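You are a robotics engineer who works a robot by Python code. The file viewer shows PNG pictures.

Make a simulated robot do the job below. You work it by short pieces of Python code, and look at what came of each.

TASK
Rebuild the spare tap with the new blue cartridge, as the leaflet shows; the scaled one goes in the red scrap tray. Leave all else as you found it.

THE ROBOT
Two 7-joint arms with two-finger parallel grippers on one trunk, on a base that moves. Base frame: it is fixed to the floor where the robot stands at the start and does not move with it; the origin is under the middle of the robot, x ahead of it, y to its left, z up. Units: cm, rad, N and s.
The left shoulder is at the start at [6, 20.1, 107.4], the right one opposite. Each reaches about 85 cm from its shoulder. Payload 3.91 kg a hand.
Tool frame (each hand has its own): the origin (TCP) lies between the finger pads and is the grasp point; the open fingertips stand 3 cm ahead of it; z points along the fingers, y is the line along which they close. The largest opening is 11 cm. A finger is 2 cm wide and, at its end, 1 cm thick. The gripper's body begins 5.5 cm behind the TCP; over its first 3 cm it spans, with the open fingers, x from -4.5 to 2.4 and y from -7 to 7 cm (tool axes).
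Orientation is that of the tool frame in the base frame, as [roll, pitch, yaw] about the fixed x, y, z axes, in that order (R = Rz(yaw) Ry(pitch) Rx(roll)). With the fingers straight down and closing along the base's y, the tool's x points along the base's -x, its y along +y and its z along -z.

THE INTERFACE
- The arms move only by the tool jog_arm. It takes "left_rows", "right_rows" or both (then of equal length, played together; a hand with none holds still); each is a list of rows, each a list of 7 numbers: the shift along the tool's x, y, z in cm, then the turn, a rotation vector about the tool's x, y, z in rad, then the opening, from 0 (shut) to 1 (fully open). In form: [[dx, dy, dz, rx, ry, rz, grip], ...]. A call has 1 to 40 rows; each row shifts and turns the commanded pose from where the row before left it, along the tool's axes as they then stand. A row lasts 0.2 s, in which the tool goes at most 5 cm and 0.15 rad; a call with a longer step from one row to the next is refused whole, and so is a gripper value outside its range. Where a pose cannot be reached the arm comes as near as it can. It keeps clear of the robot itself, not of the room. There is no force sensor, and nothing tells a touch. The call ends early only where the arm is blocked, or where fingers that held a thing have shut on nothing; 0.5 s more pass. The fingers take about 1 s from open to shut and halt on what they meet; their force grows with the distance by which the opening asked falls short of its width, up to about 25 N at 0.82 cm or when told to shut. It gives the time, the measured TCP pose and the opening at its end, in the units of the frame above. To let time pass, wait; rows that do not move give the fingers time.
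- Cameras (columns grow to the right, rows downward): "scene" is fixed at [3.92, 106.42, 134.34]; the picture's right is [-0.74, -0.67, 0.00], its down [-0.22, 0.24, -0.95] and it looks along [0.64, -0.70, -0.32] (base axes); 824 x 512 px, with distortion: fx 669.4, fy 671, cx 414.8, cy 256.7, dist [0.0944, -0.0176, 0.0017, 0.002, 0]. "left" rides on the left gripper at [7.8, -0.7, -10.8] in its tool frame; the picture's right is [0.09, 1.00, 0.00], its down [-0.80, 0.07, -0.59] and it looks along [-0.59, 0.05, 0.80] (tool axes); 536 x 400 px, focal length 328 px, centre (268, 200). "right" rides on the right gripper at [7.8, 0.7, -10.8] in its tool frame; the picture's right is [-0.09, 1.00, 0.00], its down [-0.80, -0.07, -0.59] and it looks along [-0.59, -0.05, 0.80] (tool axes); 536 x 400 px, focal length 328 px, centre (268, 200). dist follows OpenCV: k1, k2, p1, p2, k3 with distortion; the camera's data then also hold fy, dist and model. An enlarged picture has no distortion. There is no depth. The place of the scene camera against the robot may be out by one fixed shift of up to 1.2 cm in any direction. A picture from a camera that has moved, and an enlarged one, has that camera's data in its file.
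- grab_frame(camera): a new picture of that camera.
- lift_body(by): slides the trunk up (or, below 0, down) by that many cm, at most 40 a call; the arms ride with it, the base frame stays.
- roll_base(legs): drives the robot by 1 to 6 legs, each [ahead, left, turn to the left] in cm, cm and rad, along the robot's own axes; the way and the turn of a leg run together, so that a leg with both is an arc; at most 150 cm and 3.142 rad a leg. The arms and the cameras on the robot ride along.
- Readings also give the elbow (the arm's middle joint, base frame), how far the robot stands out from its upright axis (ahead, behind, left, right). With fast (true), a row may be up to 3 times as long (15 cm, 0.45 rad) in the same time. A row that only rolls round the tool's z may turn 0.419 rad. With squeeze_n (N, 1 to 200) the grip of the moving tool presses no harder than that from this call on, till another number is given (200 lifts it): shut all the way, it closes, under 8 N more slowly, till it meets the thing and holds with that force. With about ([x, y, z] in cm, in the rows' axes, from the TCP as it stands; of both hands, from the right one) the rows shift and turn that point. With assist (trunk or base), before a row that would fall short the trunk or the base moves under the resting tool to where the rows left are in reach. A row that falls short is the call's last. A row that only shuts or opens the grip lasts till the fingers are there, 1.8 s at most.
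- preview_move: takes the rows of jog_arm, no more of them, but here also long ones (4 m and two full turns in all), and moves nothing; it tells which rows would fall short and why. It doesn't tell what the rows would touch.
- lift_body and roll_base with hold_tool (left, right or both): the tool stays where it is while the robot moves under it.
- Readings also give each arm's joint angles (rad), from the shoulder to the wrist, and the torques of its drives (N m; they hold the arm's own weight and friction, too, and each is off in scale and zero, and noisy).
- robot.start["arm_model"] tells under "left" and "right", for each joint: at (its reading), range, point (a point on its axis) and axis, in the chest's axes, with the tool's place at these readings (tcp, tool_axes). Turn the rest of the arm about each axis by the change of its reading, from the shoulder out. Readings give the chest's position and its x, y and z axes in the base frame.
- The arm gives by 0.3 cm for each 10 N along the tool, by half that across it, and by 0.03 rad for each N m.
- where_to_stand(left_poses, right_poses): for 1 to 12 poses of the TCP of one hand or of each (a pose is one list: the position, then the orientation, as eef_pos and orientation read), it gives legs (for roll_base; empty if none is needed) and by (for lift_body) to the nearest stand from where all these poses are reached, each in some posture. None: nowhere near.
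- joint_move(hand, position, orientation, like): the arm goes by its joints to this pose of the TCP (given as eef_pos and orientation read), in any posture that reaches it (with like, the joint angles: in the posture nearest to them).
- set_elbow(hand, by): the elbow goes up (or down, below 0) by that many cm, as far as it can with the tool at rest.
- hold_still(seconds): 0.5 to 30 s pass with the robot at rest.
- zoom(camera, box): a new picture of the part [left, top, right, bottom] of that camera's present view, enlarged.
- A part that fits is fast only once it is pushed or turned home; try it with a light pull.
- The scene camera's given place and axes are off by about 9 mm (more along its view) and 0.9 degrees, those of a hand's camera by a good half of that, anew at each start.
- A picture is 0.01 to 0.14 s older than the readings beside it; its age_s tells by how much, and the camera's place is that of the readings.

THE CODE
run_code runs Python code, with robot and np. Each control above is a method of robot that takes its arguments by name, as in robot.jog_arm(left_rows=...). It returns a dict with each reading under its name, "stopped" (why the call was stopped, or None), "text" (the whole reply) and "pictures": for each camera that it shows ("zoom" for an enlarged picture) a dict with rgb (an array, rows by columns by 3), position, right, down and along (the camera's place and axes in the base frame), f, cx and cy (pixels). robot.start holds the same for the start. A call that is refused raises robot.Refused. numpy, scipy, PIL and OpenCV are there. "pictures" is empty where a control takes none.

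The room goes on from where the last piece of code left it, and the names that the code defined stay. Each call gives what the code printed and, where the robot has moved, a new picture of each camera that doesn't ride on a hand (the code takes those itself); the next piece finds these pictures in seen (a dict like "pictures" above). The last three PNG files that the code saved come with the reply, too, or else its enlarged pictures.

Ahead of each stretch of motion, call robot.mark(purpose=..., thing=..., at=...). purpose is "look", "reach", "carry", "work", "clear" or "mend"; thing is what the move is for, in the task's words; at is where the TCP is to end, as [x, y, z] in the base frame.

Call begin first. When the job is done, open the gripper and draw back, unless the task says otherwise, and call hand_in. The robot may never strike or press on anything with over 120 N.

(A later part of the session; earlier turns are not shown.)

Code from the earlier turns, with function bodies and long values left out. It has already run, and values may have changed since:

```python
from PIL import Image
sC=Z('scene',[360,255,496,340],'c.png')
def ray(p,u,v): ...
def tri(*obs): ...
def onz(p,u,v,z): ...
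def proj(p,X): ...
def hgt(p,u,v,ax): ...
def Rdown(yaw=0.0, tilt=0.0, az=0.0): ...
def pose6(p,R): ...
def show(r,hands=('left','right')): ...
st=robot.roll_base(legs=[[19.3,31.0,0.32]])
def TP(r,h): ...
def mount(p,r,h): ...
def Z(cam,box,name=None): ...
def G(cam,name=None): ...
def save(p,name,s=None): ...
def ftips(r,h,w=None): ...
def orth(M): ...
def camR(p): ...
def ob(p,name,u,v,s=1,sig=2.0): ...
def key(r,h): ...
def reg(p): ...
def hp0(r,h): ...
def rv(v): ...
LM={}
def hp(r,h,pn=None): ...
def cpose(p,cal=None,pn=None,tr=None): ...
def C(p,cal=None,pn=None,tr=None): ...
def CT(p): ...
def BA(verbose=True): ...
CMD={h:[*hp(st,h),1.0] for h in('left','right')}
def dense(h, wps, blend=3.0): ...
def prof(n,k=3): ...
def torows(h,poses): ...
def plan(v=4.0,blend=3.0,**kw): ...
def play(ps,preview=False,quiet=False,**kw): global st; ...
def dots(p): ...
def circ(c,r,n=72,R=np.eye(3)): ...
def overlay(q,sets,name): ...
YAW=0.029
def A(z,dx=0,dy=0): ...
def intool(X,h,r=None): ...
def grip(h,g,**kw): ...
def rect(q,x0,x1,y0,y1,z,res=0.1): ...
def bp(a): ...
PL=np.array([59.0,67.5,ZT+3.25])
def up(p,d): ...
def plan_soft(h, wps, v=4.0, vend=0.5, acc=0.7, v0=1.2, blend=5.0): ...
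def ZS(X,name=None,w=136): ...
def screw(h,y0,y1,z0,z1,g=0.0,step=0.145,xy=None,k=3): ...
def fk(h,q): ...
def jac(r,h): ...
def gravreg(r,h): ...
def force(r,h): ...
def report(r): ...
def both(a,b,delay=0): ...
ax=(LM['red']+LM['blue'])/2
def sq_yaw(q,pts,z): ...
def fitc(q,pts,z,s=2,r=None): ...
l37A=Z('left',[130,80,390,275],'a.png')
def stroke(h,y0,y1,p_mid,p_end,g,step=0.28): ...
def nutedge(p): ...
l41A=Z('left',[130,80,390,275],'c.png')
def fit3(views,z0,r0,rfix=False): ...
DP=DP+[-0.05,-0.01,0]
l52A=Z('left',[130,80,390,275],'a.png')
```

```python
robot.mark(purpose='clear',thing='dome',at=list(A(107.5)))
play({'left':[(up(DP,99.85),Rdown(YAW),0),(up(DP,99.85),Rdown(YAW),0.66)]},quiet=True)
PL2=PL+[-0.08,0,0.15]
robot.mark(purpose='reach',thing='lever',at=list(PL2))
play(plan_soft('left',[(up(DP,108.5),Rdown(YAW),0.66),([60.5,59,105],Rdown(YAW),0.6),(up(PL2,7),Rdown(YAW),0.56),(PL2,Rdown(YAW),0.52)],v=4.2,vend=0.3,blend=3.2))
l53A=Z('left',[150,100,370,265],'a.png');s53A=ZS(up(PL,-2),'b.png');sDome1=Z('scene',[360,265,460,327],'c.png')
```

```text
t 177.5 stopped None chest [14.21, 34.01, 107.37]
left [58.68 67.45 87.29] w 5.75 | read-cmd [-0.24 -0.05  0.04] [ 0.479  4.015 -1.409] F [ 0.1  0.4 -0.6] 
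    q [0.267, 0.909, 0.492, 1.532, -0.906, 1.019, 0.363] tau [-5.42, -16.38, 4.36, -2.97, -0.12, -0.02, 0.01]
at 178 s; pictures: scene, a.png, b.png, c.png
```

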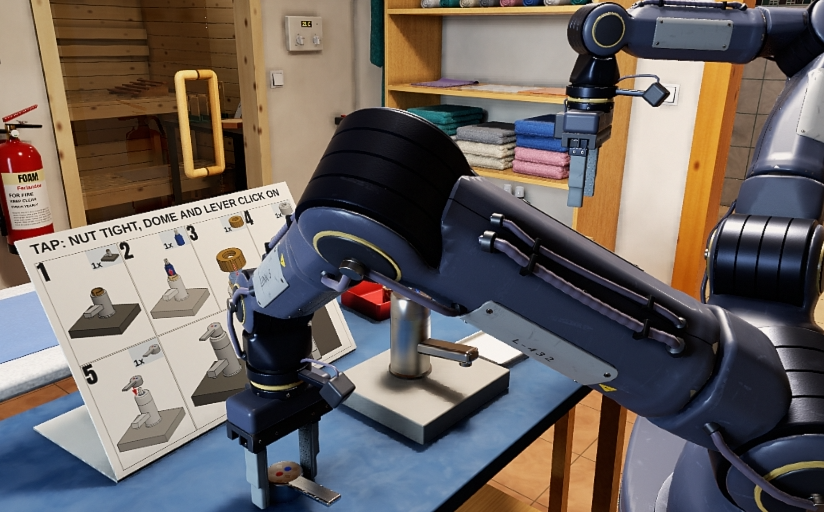

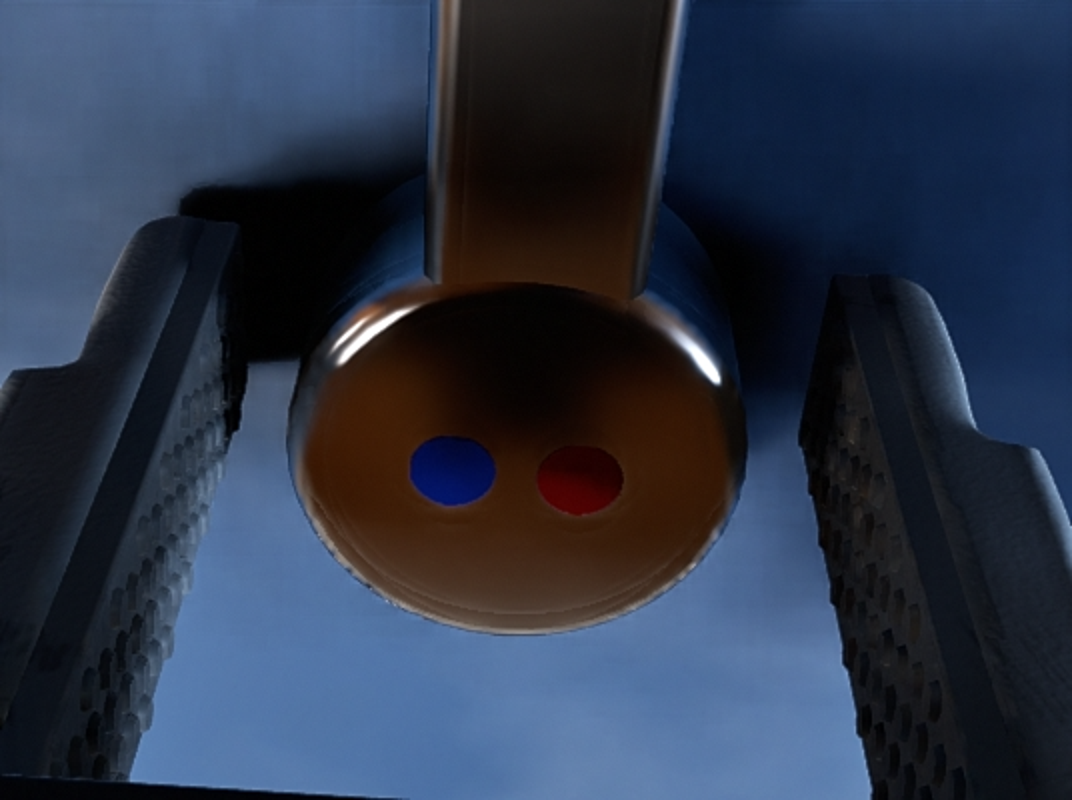

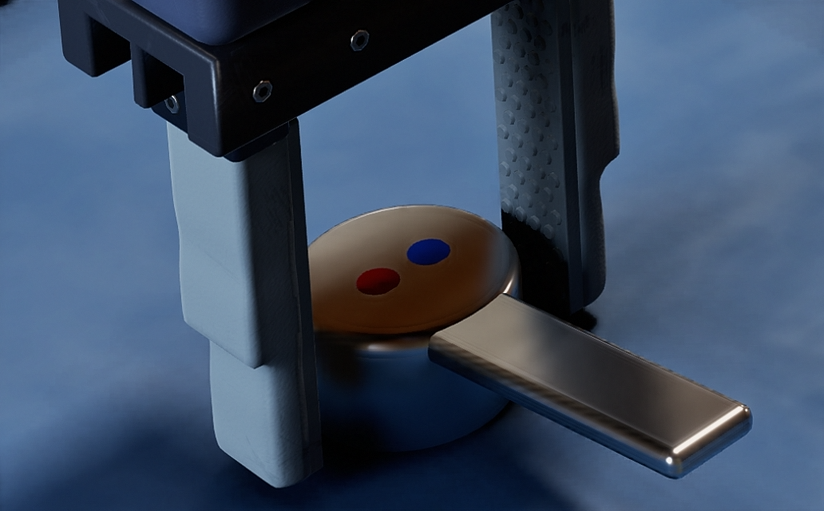

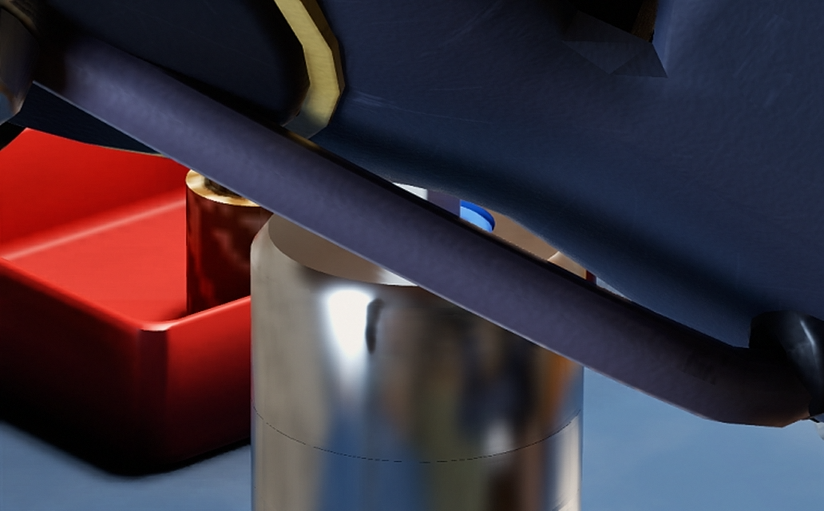

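```python
grip('left',0.0)
l54A=Z('left',[150,100,370,265])
LP=np.array([63.93,40.78,0])
robot.mark(purpose='carry',thing='lever',at=list(up(LP,103.4)))
play(plan_soft('left',[(up(PL2,8),Rdown(YAW),0),([60.8,58,105],Rdown(YAW),0),(up(LP,109.5),Rdown(YAW),0),(up(LP,105.7),Rdown(YAW),0)],v=4.0,vend=0.3,blend=4,v0=0.8))
l55A=Z('left',[150,100,370,265],'a.png');s55A=Z('scene',[370,250,470,312],'b.png');l55B=Z('left',[110,0,410,225],'c.png')
```

```text
t 178.8 stopped None chest [14.21, 33.99, 107.37]
left [58.77 67.48 87.51] w 4.33 | read-cmd [-0.15 -0.02  0.26] [ 2.535  2.073 -1.41 ] F [-1.8  0.2 -2. ] 
    q [0.267, 0.908, 0.49, 1.532, -0.904, 1.018, 0.363] tau [-4.71, -14.57, 4.08, -2.88, 0.04, 0.41, -0.03]
t 182.3 stopped None chest [14.15, 33.79, 107.47]
left [ 63.8   40.84 105.63] w 4.33 | read-cmd [-0.13  0.06 -0.07] [ 4.48   4.126 -2.417] F [0.  0.2 0.4] 
    q [-0.379, 0.979, 0.595, 1.094, -0.728, 1.499, 0.698] tau [-4.96, -17.18, 4.46, -4.7, -0.06, 0.01, 0.01]
at 182 s; pictures: scene, a.png, b.png, c.png
```

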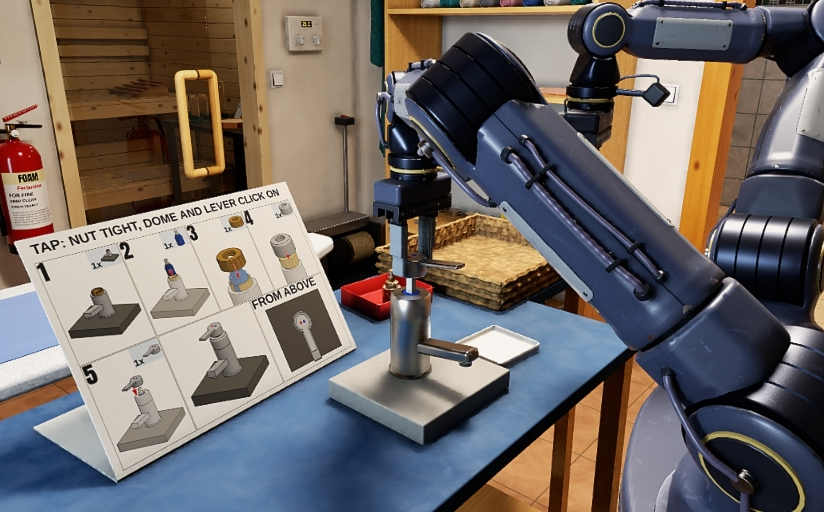

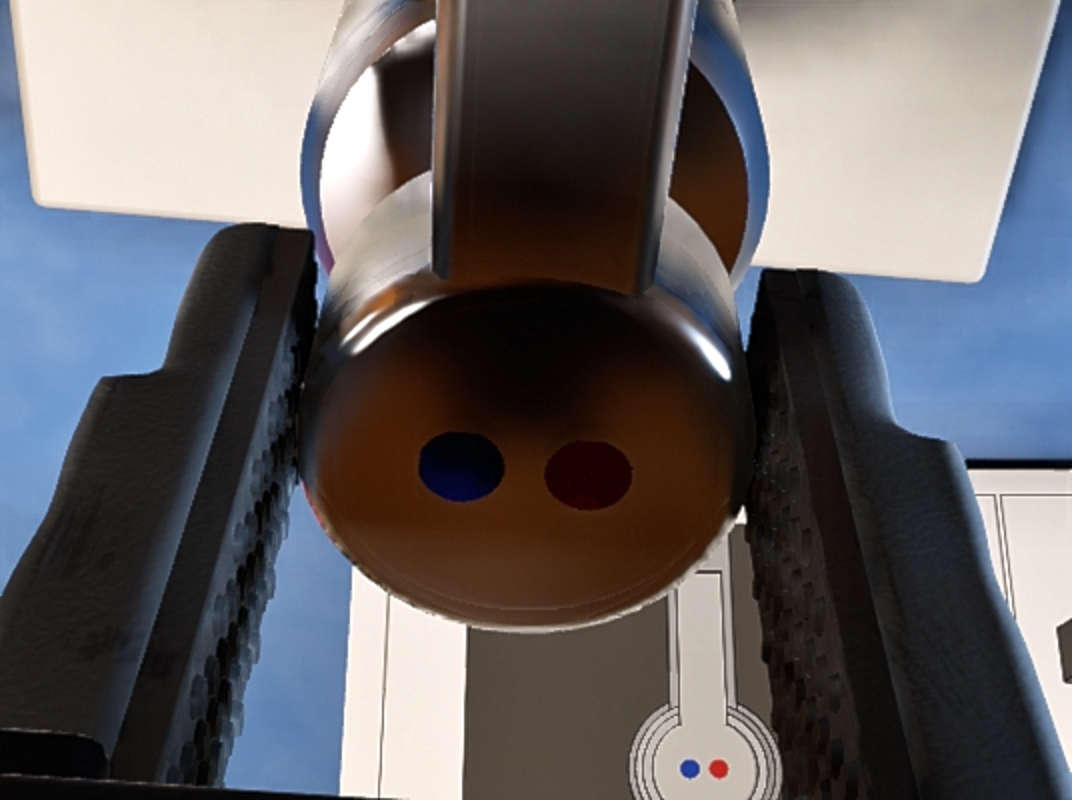

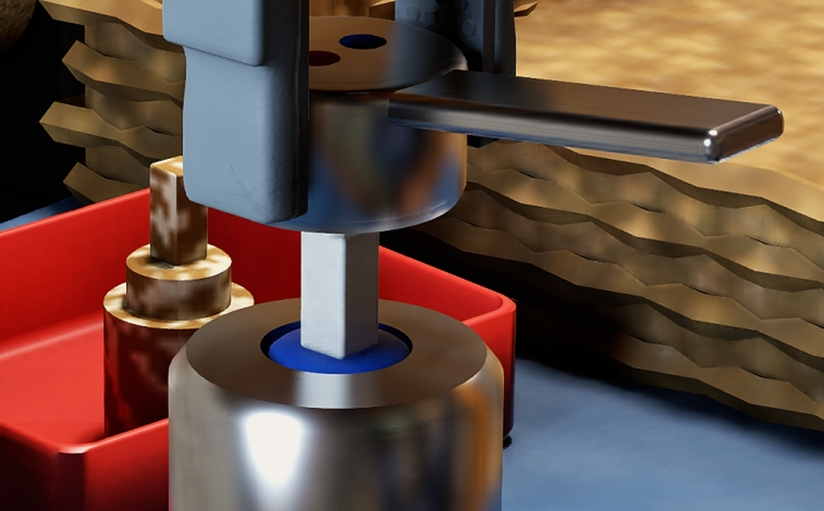

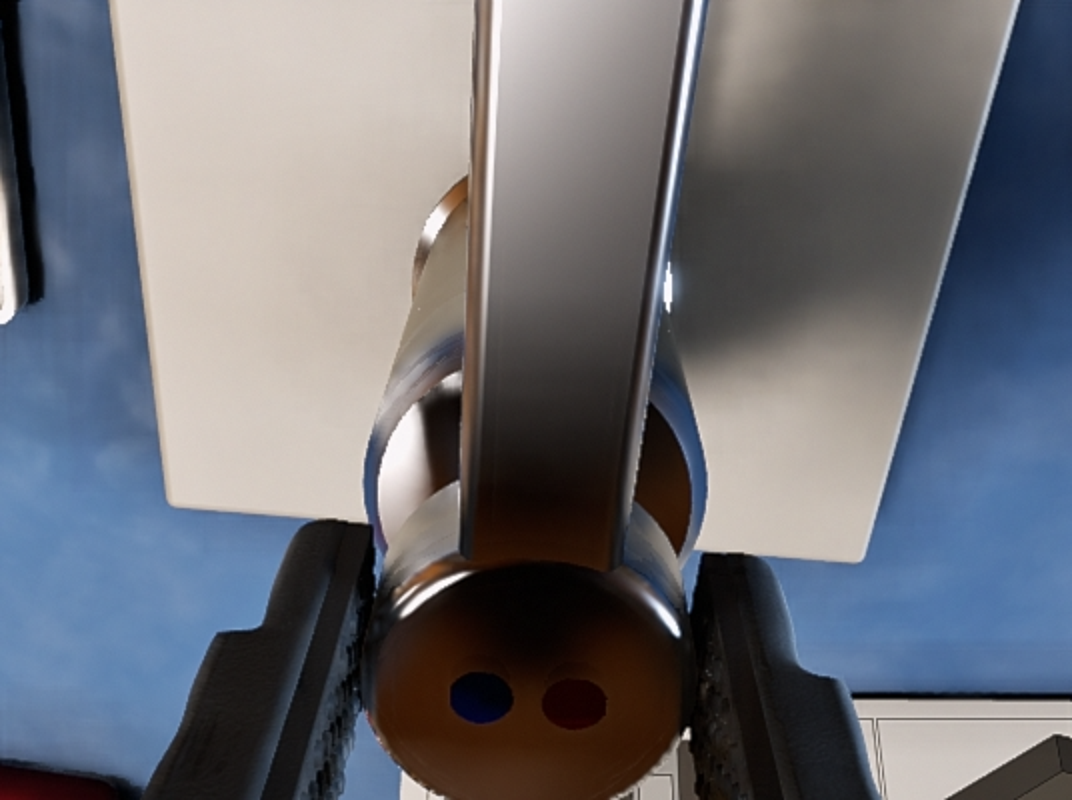

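```python
q=C(l55A);qs=C(s55A)
b=tri((q,461.5/2,467/2),(qs,363,41.5));r_=onz(q,589/2,475.5/2,b[0][2]);print(b,r_,'centre',(b[0]+r_)/2);d=r_-onz(q,461.5/2,467/2,b[0][2]);print('lever yaw',np.arctan2(-d[0],d[1]))
print('dome top',fit3([(q,[(319,180),(330,125),(372,64),(430,22),(330,255),(749,200),(738,135),(695,66),(735,265)],2),(qs,[(186,354),(487,354),(337,409),(250,398),(430,396),(230,315),(440,314)],1)],99.35,2.55))
print('stem',hgt(qs,340,240,ax),hgt(qs,339.5,345,ax))
qq=C(l52A);print('stem vs dome (l52)',sq_yaw(qq,[(474,583),(582,590),(573,670),(466,664)],101.62),fitc(qq,[(284,465),(320,365),(420,288),(525,267),(640,292),(735,367),(772,470),(730,578),(640,643),(410,638),(320,568)],99.33))
qq=C(l41A);print(sq_yaw(qq,[(481,577),(586,584),(577,659),(475,653)],101.62))
qq=C(l37A);print(sq_yaw(qq,[(524,379),(583,432),(522,481),(464,431)],101.62))
print(onz(q,34/2,206/2,87.02),LM['pBR'],onz(q,983/2,284/2,87.02),LM['pBL'])
```

```text
(array([ 63.987,  40.205, 104.791]), [0.01, 0.01]) [ 63.938  41.366 104.791] centre [ 63.963  40.786 104.791]
lever yaw 0.03624312677403334
dome top (array([64.069, 40.796, 99.268,  2.565]), np.float64(3.25))
stem [ 64.016  40.74  101.328] [64.018 40.742 99.393]
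stem vs dome (l52) (array([ 63.795,  40.668, 101.62 ]), array([0.036, 0.046, 0.044, 0.009]), np.float64(0.03367994315435072), np.float64(0.9507971428079689)) (array([63.892, 40.679,  2.516]), np.float64(0.02))
(array([ 63.918,  40.705, 101.62 ]), array([0.036, 0.042, 0.042, 0.026]), np.float64(0.036313586335638304), np.float64(0.9414256910400994))
(array([ 64.028,  40.724, 101.62 ]), array([ 0.006,  0.03 , -0.002,  0.041]), np.float64(0.01860260150645035), np.float64(0.9432123777401551))
[71.258 31.165 87.02 ] [71.27  31.06  87.021] [70.708 50.875 87.02 ] [70.727 50.824 87.026]
at 182 s; pictures: none, as the robot has not moved
```

```python
LP=LP+[0.03,-0.04,0];LY=YAW-0.004
play(plan(v=0.4,blend=0.15,left=[(up(LP,105.35),Rdown(LY),0),(up(LP,104.0),Rdown(LY),0)]))
s56A=Z('scene',[370,250,470,312],'c.png')
if force(st,'left')[2]>-6:
    robot.mark(purpose='work',thing='lever',at=list(up(LP,103.3)))
    play(plan(v=0.3,left=[(up(LP,102.55),Rdown(LY),0)]))
l57A=Z('left',[150,100,370,265],'a.png');s57A=Z('scene',[350,240,486,325],'b.png')
```

```text
t 184.1 stopped None chest [14.13, 33.8, 107.46]
left [ 63.84  40.74 104.19] w 4.33 | read-cmd [-0.12  0.    0.19] [4.436 6.116 1.579] F [ 1.  -0.6 -0.2] 
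    q [-0.372, 0.995, 0.585, 1.121, -0.733, 1.463, 0.707] tau [-5.0, -17.31, 4.28, -4.61, -0.03, -0.27, 0.08]
t 185.7 stopped None chest [13.92, 33.9, 107.44]
left [ 63.65  40.75 103.4 ] w 4.33 | read-cmd [-0.31  0.01  0.85] [ 4.725 -4.875  3.604] F [  6.6  -3.8 -17.3] 
    q [-0.353, 1.007, 0.607, 1.138, -0.761, 1.443, 0.721] tau [-4.32, -8.2, 1.6, -2.6, -0.28, -1.51, -0.02]
at 186 s; pictures: scene, c.png, a.png, b.png
```

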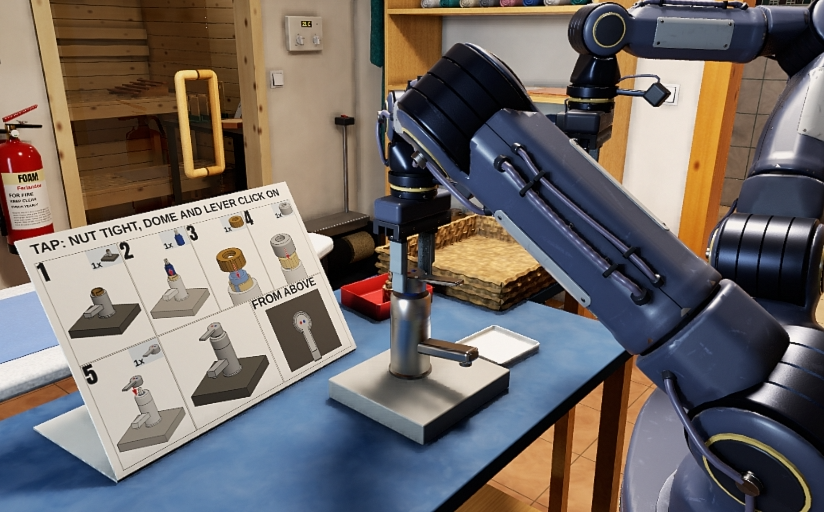

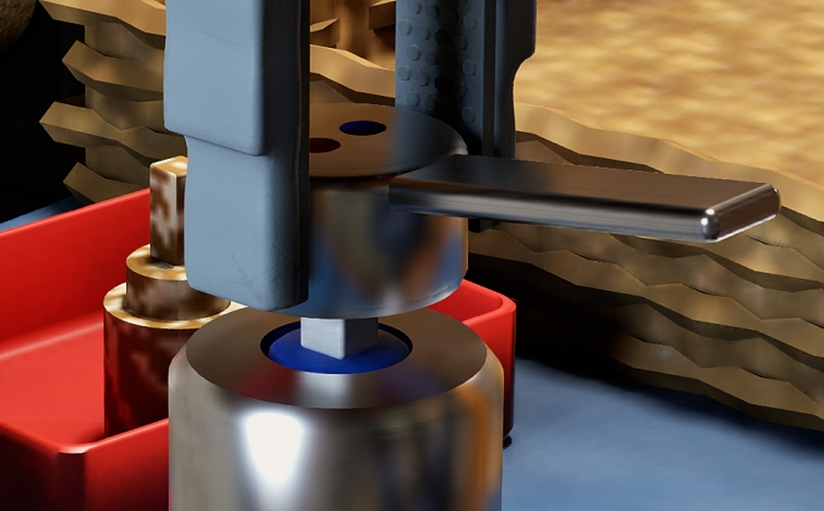

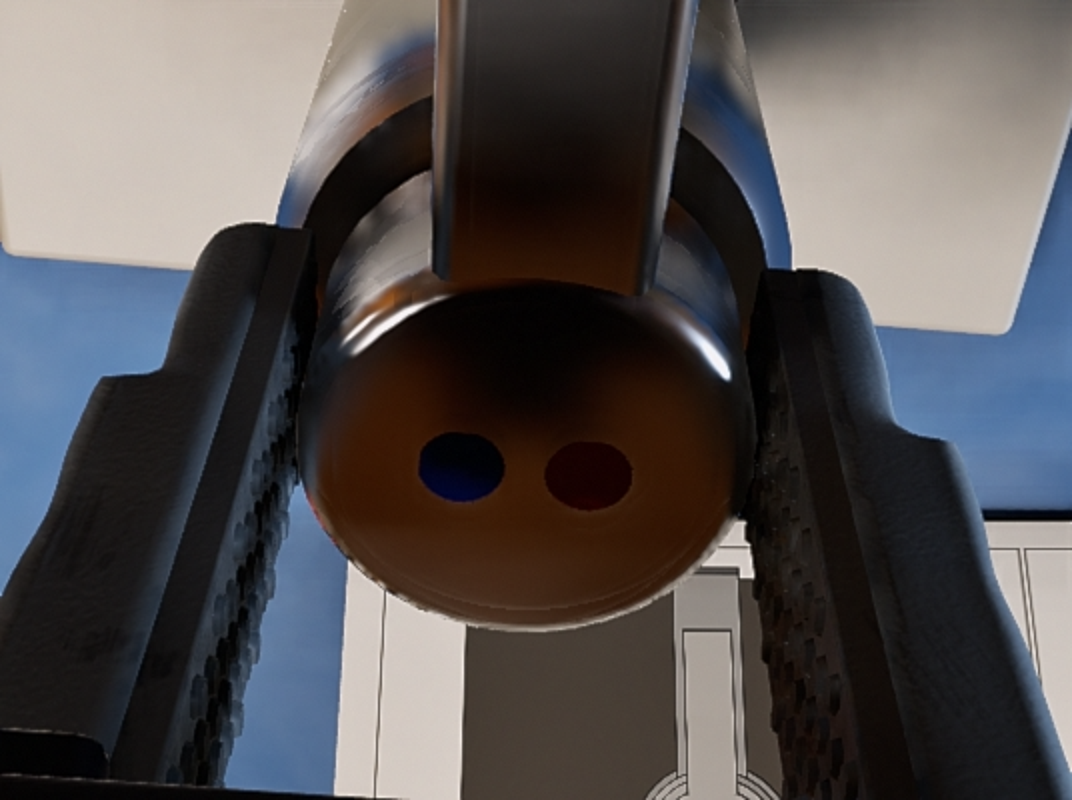

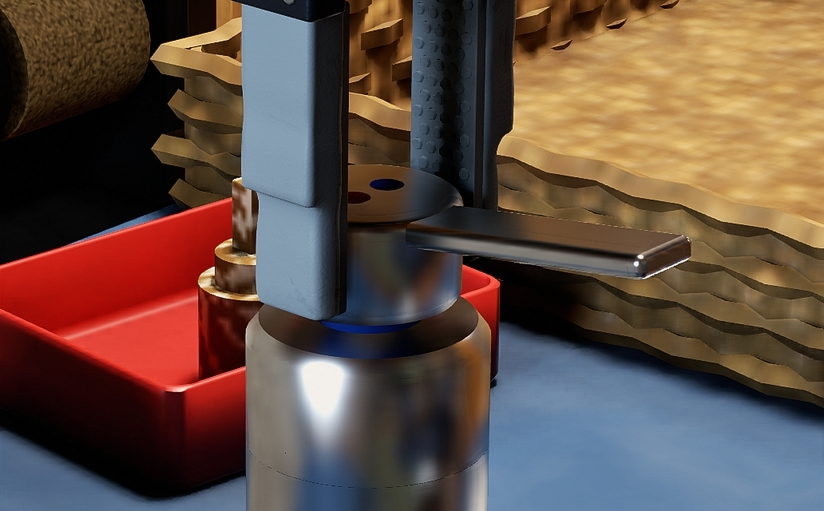

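```python
LP=LP+[-0.07,0.04,0]
play(plan(v=0.35,left=[(up(LP,103.62),Rdown(LY),0)]))
l58A=Z('left',[150,100,370,265],'a.png');s58A=Z('scene',[350,240,486,325],'b.png')
```

```text
t 187.1 stopped None chest [14.15, 34.04, 107.51]
left [ 63.66  40.75 103.4 ] w 4.33 | read-cmd [-0.23 -0.03 -0.22] [2.487 4.067 2.587] F [ 0.2 -0.7  8.2] 
    q [-0.353, 1.002, 0.606, 1.14, -0.754, 1.449, 0.719] tau [-6.85, -21.31, 6.07, -6.07, 0.07, -0.15, -0.02]
at 187 s; pictures: scene, a.png, b.png
```

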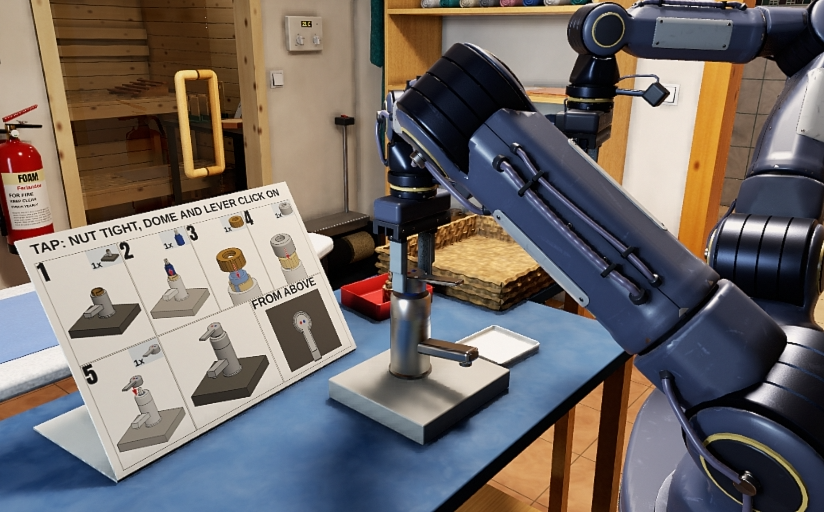

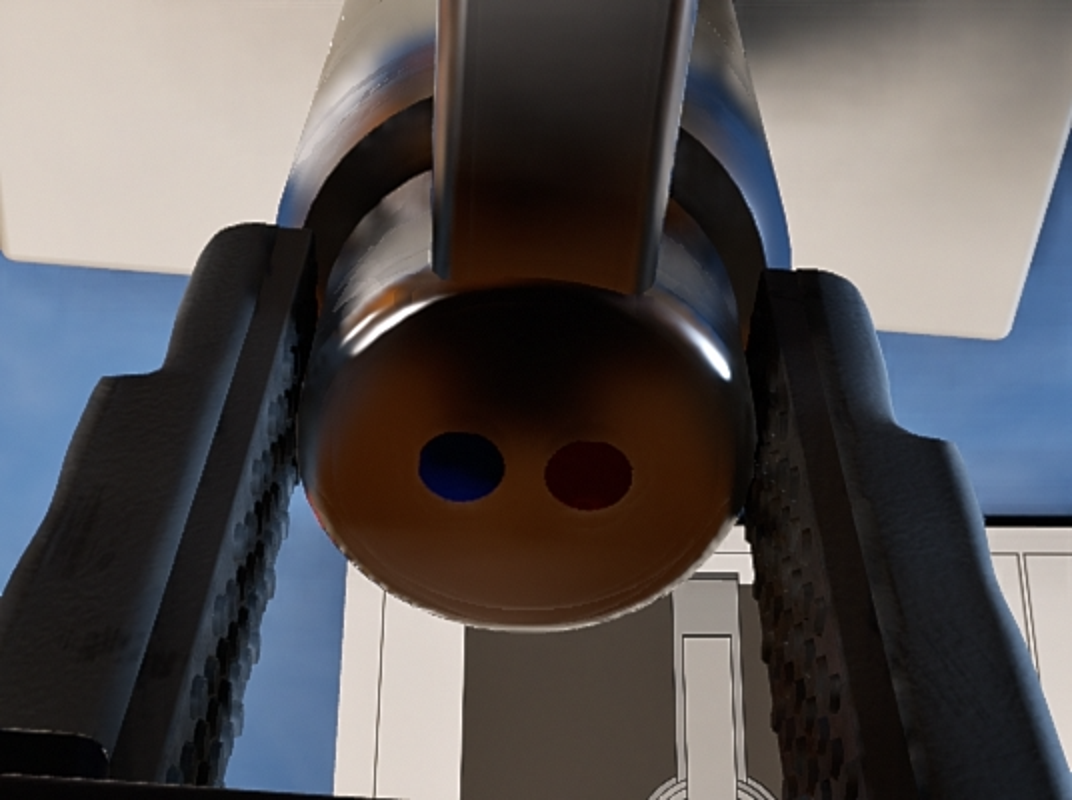

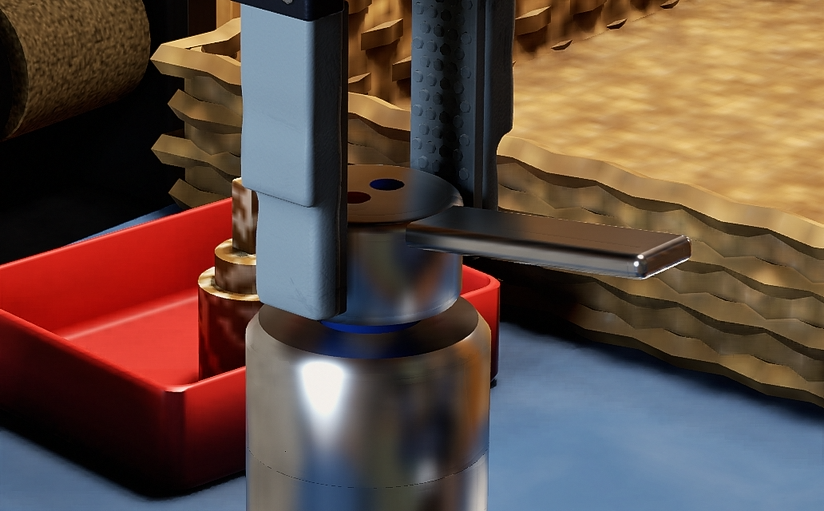

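```python
robot.mark(purpose='clear',thing='lever',at=[50,52,118])
play({'left':[(up(LP,103.3),Rdown(LY),0),(up(LP,103.3),Rdown(LY),0.6)]},quiet=True)
ACT=['left','right']
play(plan(v=3.5,left=[(up(LP,111),Rdown(LY),0.8),([50,52,118],Rdown(LY),1.0)],right=[(CMD['right'][0],CMD['right'][1],1.0)]))
sF=Z('scene',[360,255,496,340]);Image.fromarray(np.vstack([sC['rgb'],sF['rgb']])).save('a.png')
Z('scene',[320,250,560,450],'b.png');G('left','c.png');
```

```text
t 191.3 stopped None chest [14.07, 33.9, 107.41]
left [ 49.72  51.99 118.17] w 10.96 | read-cmd [-0.28 -0.01  0.17] [ 2.619 -0.93   3.594] F [ 0.   0.2 -0.7] 
    q [-0.094, 0.403, 0.735, 1.485, -0.506, 1.623, 0.574] tau [-3.37, -9.6, 3.31, -5.51, -0.07, 0.02, 0.04]
right [ 51.15  17.96 113.98] w 10.78 | read-cmd [ 0.15 -0.04 -0.02] [ 2.261  4.878 -4.415] F [ 0.1 -0.5  1.1] 
    q [-1.33, -0.372, -0.895, 1.934, -0.59, 1.623, 0.534] tau [-1.06, 5.57, 3.69, -5.7, -0.06, 0.04, -0.1]
at 191 s; pictures: scene, a.png, b.png, c.png
```

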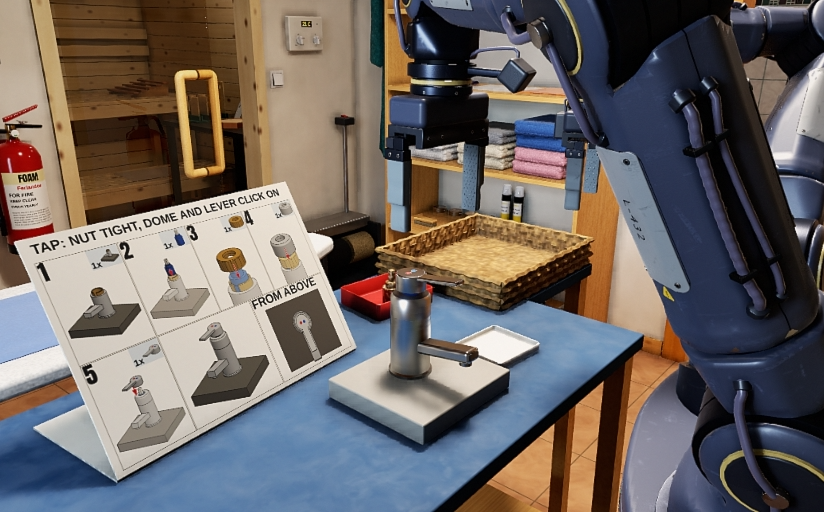

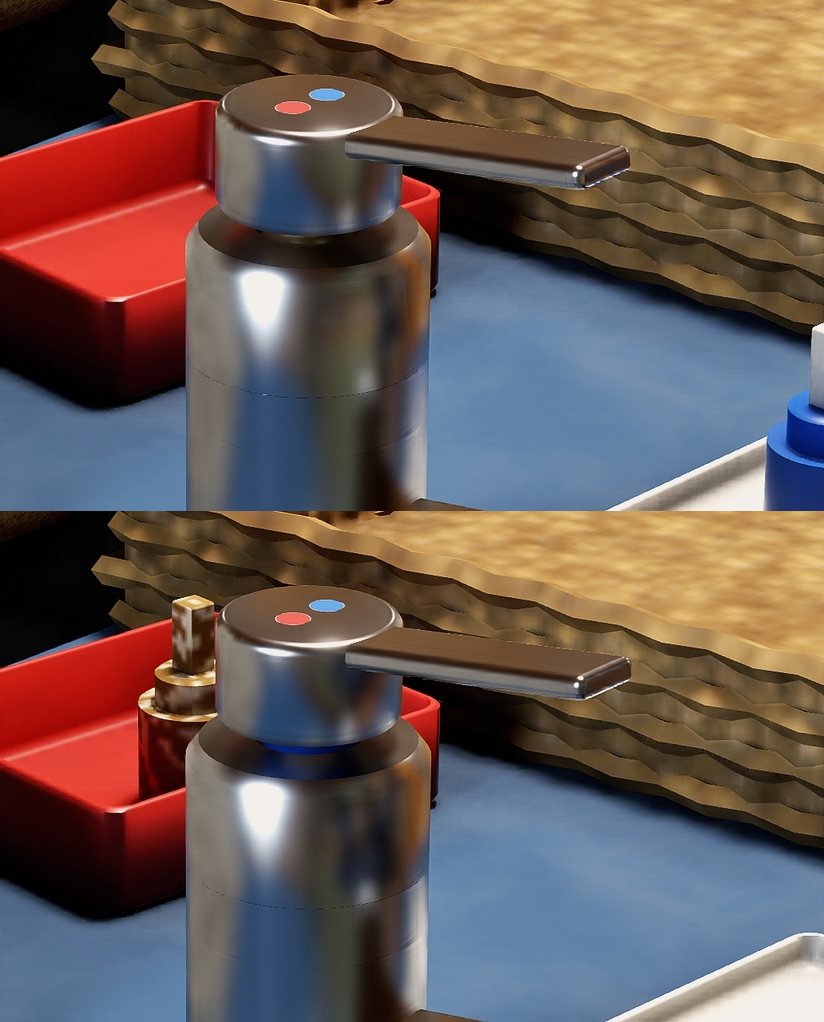

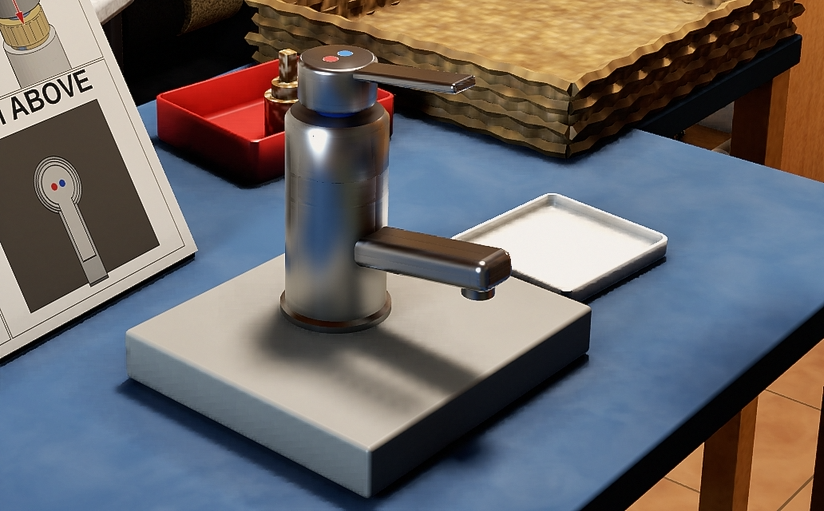

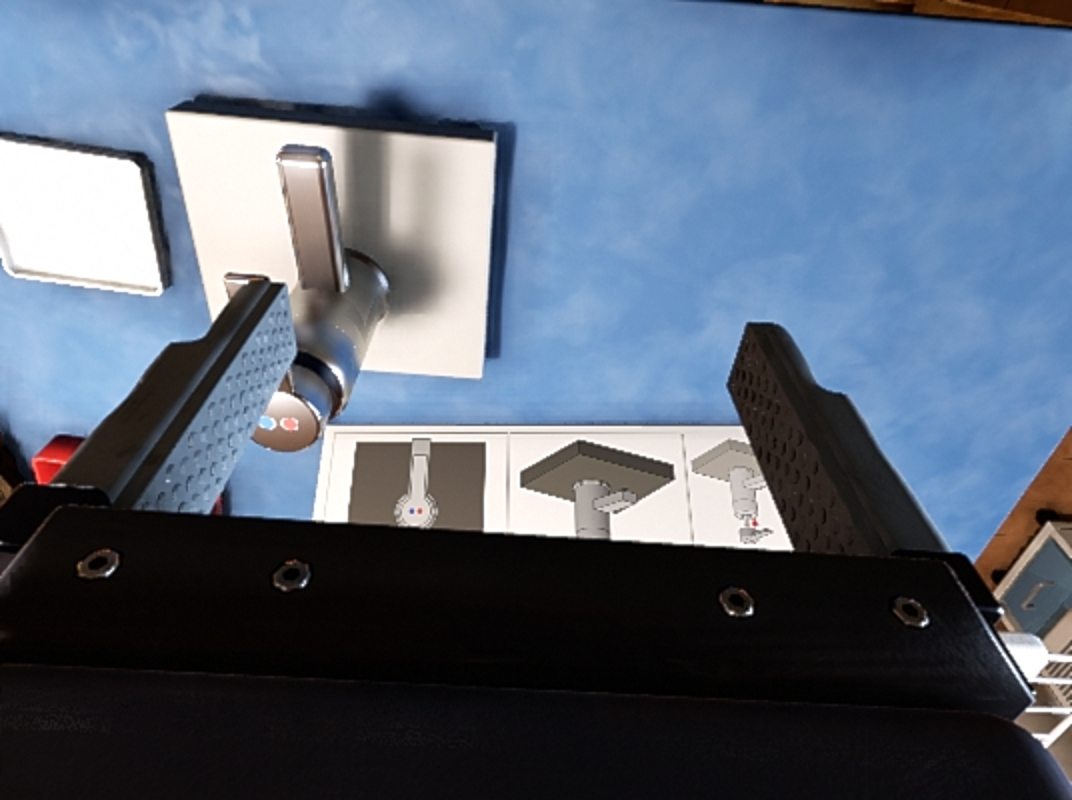

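Request:
hand_in()

```text
Handed in.
```

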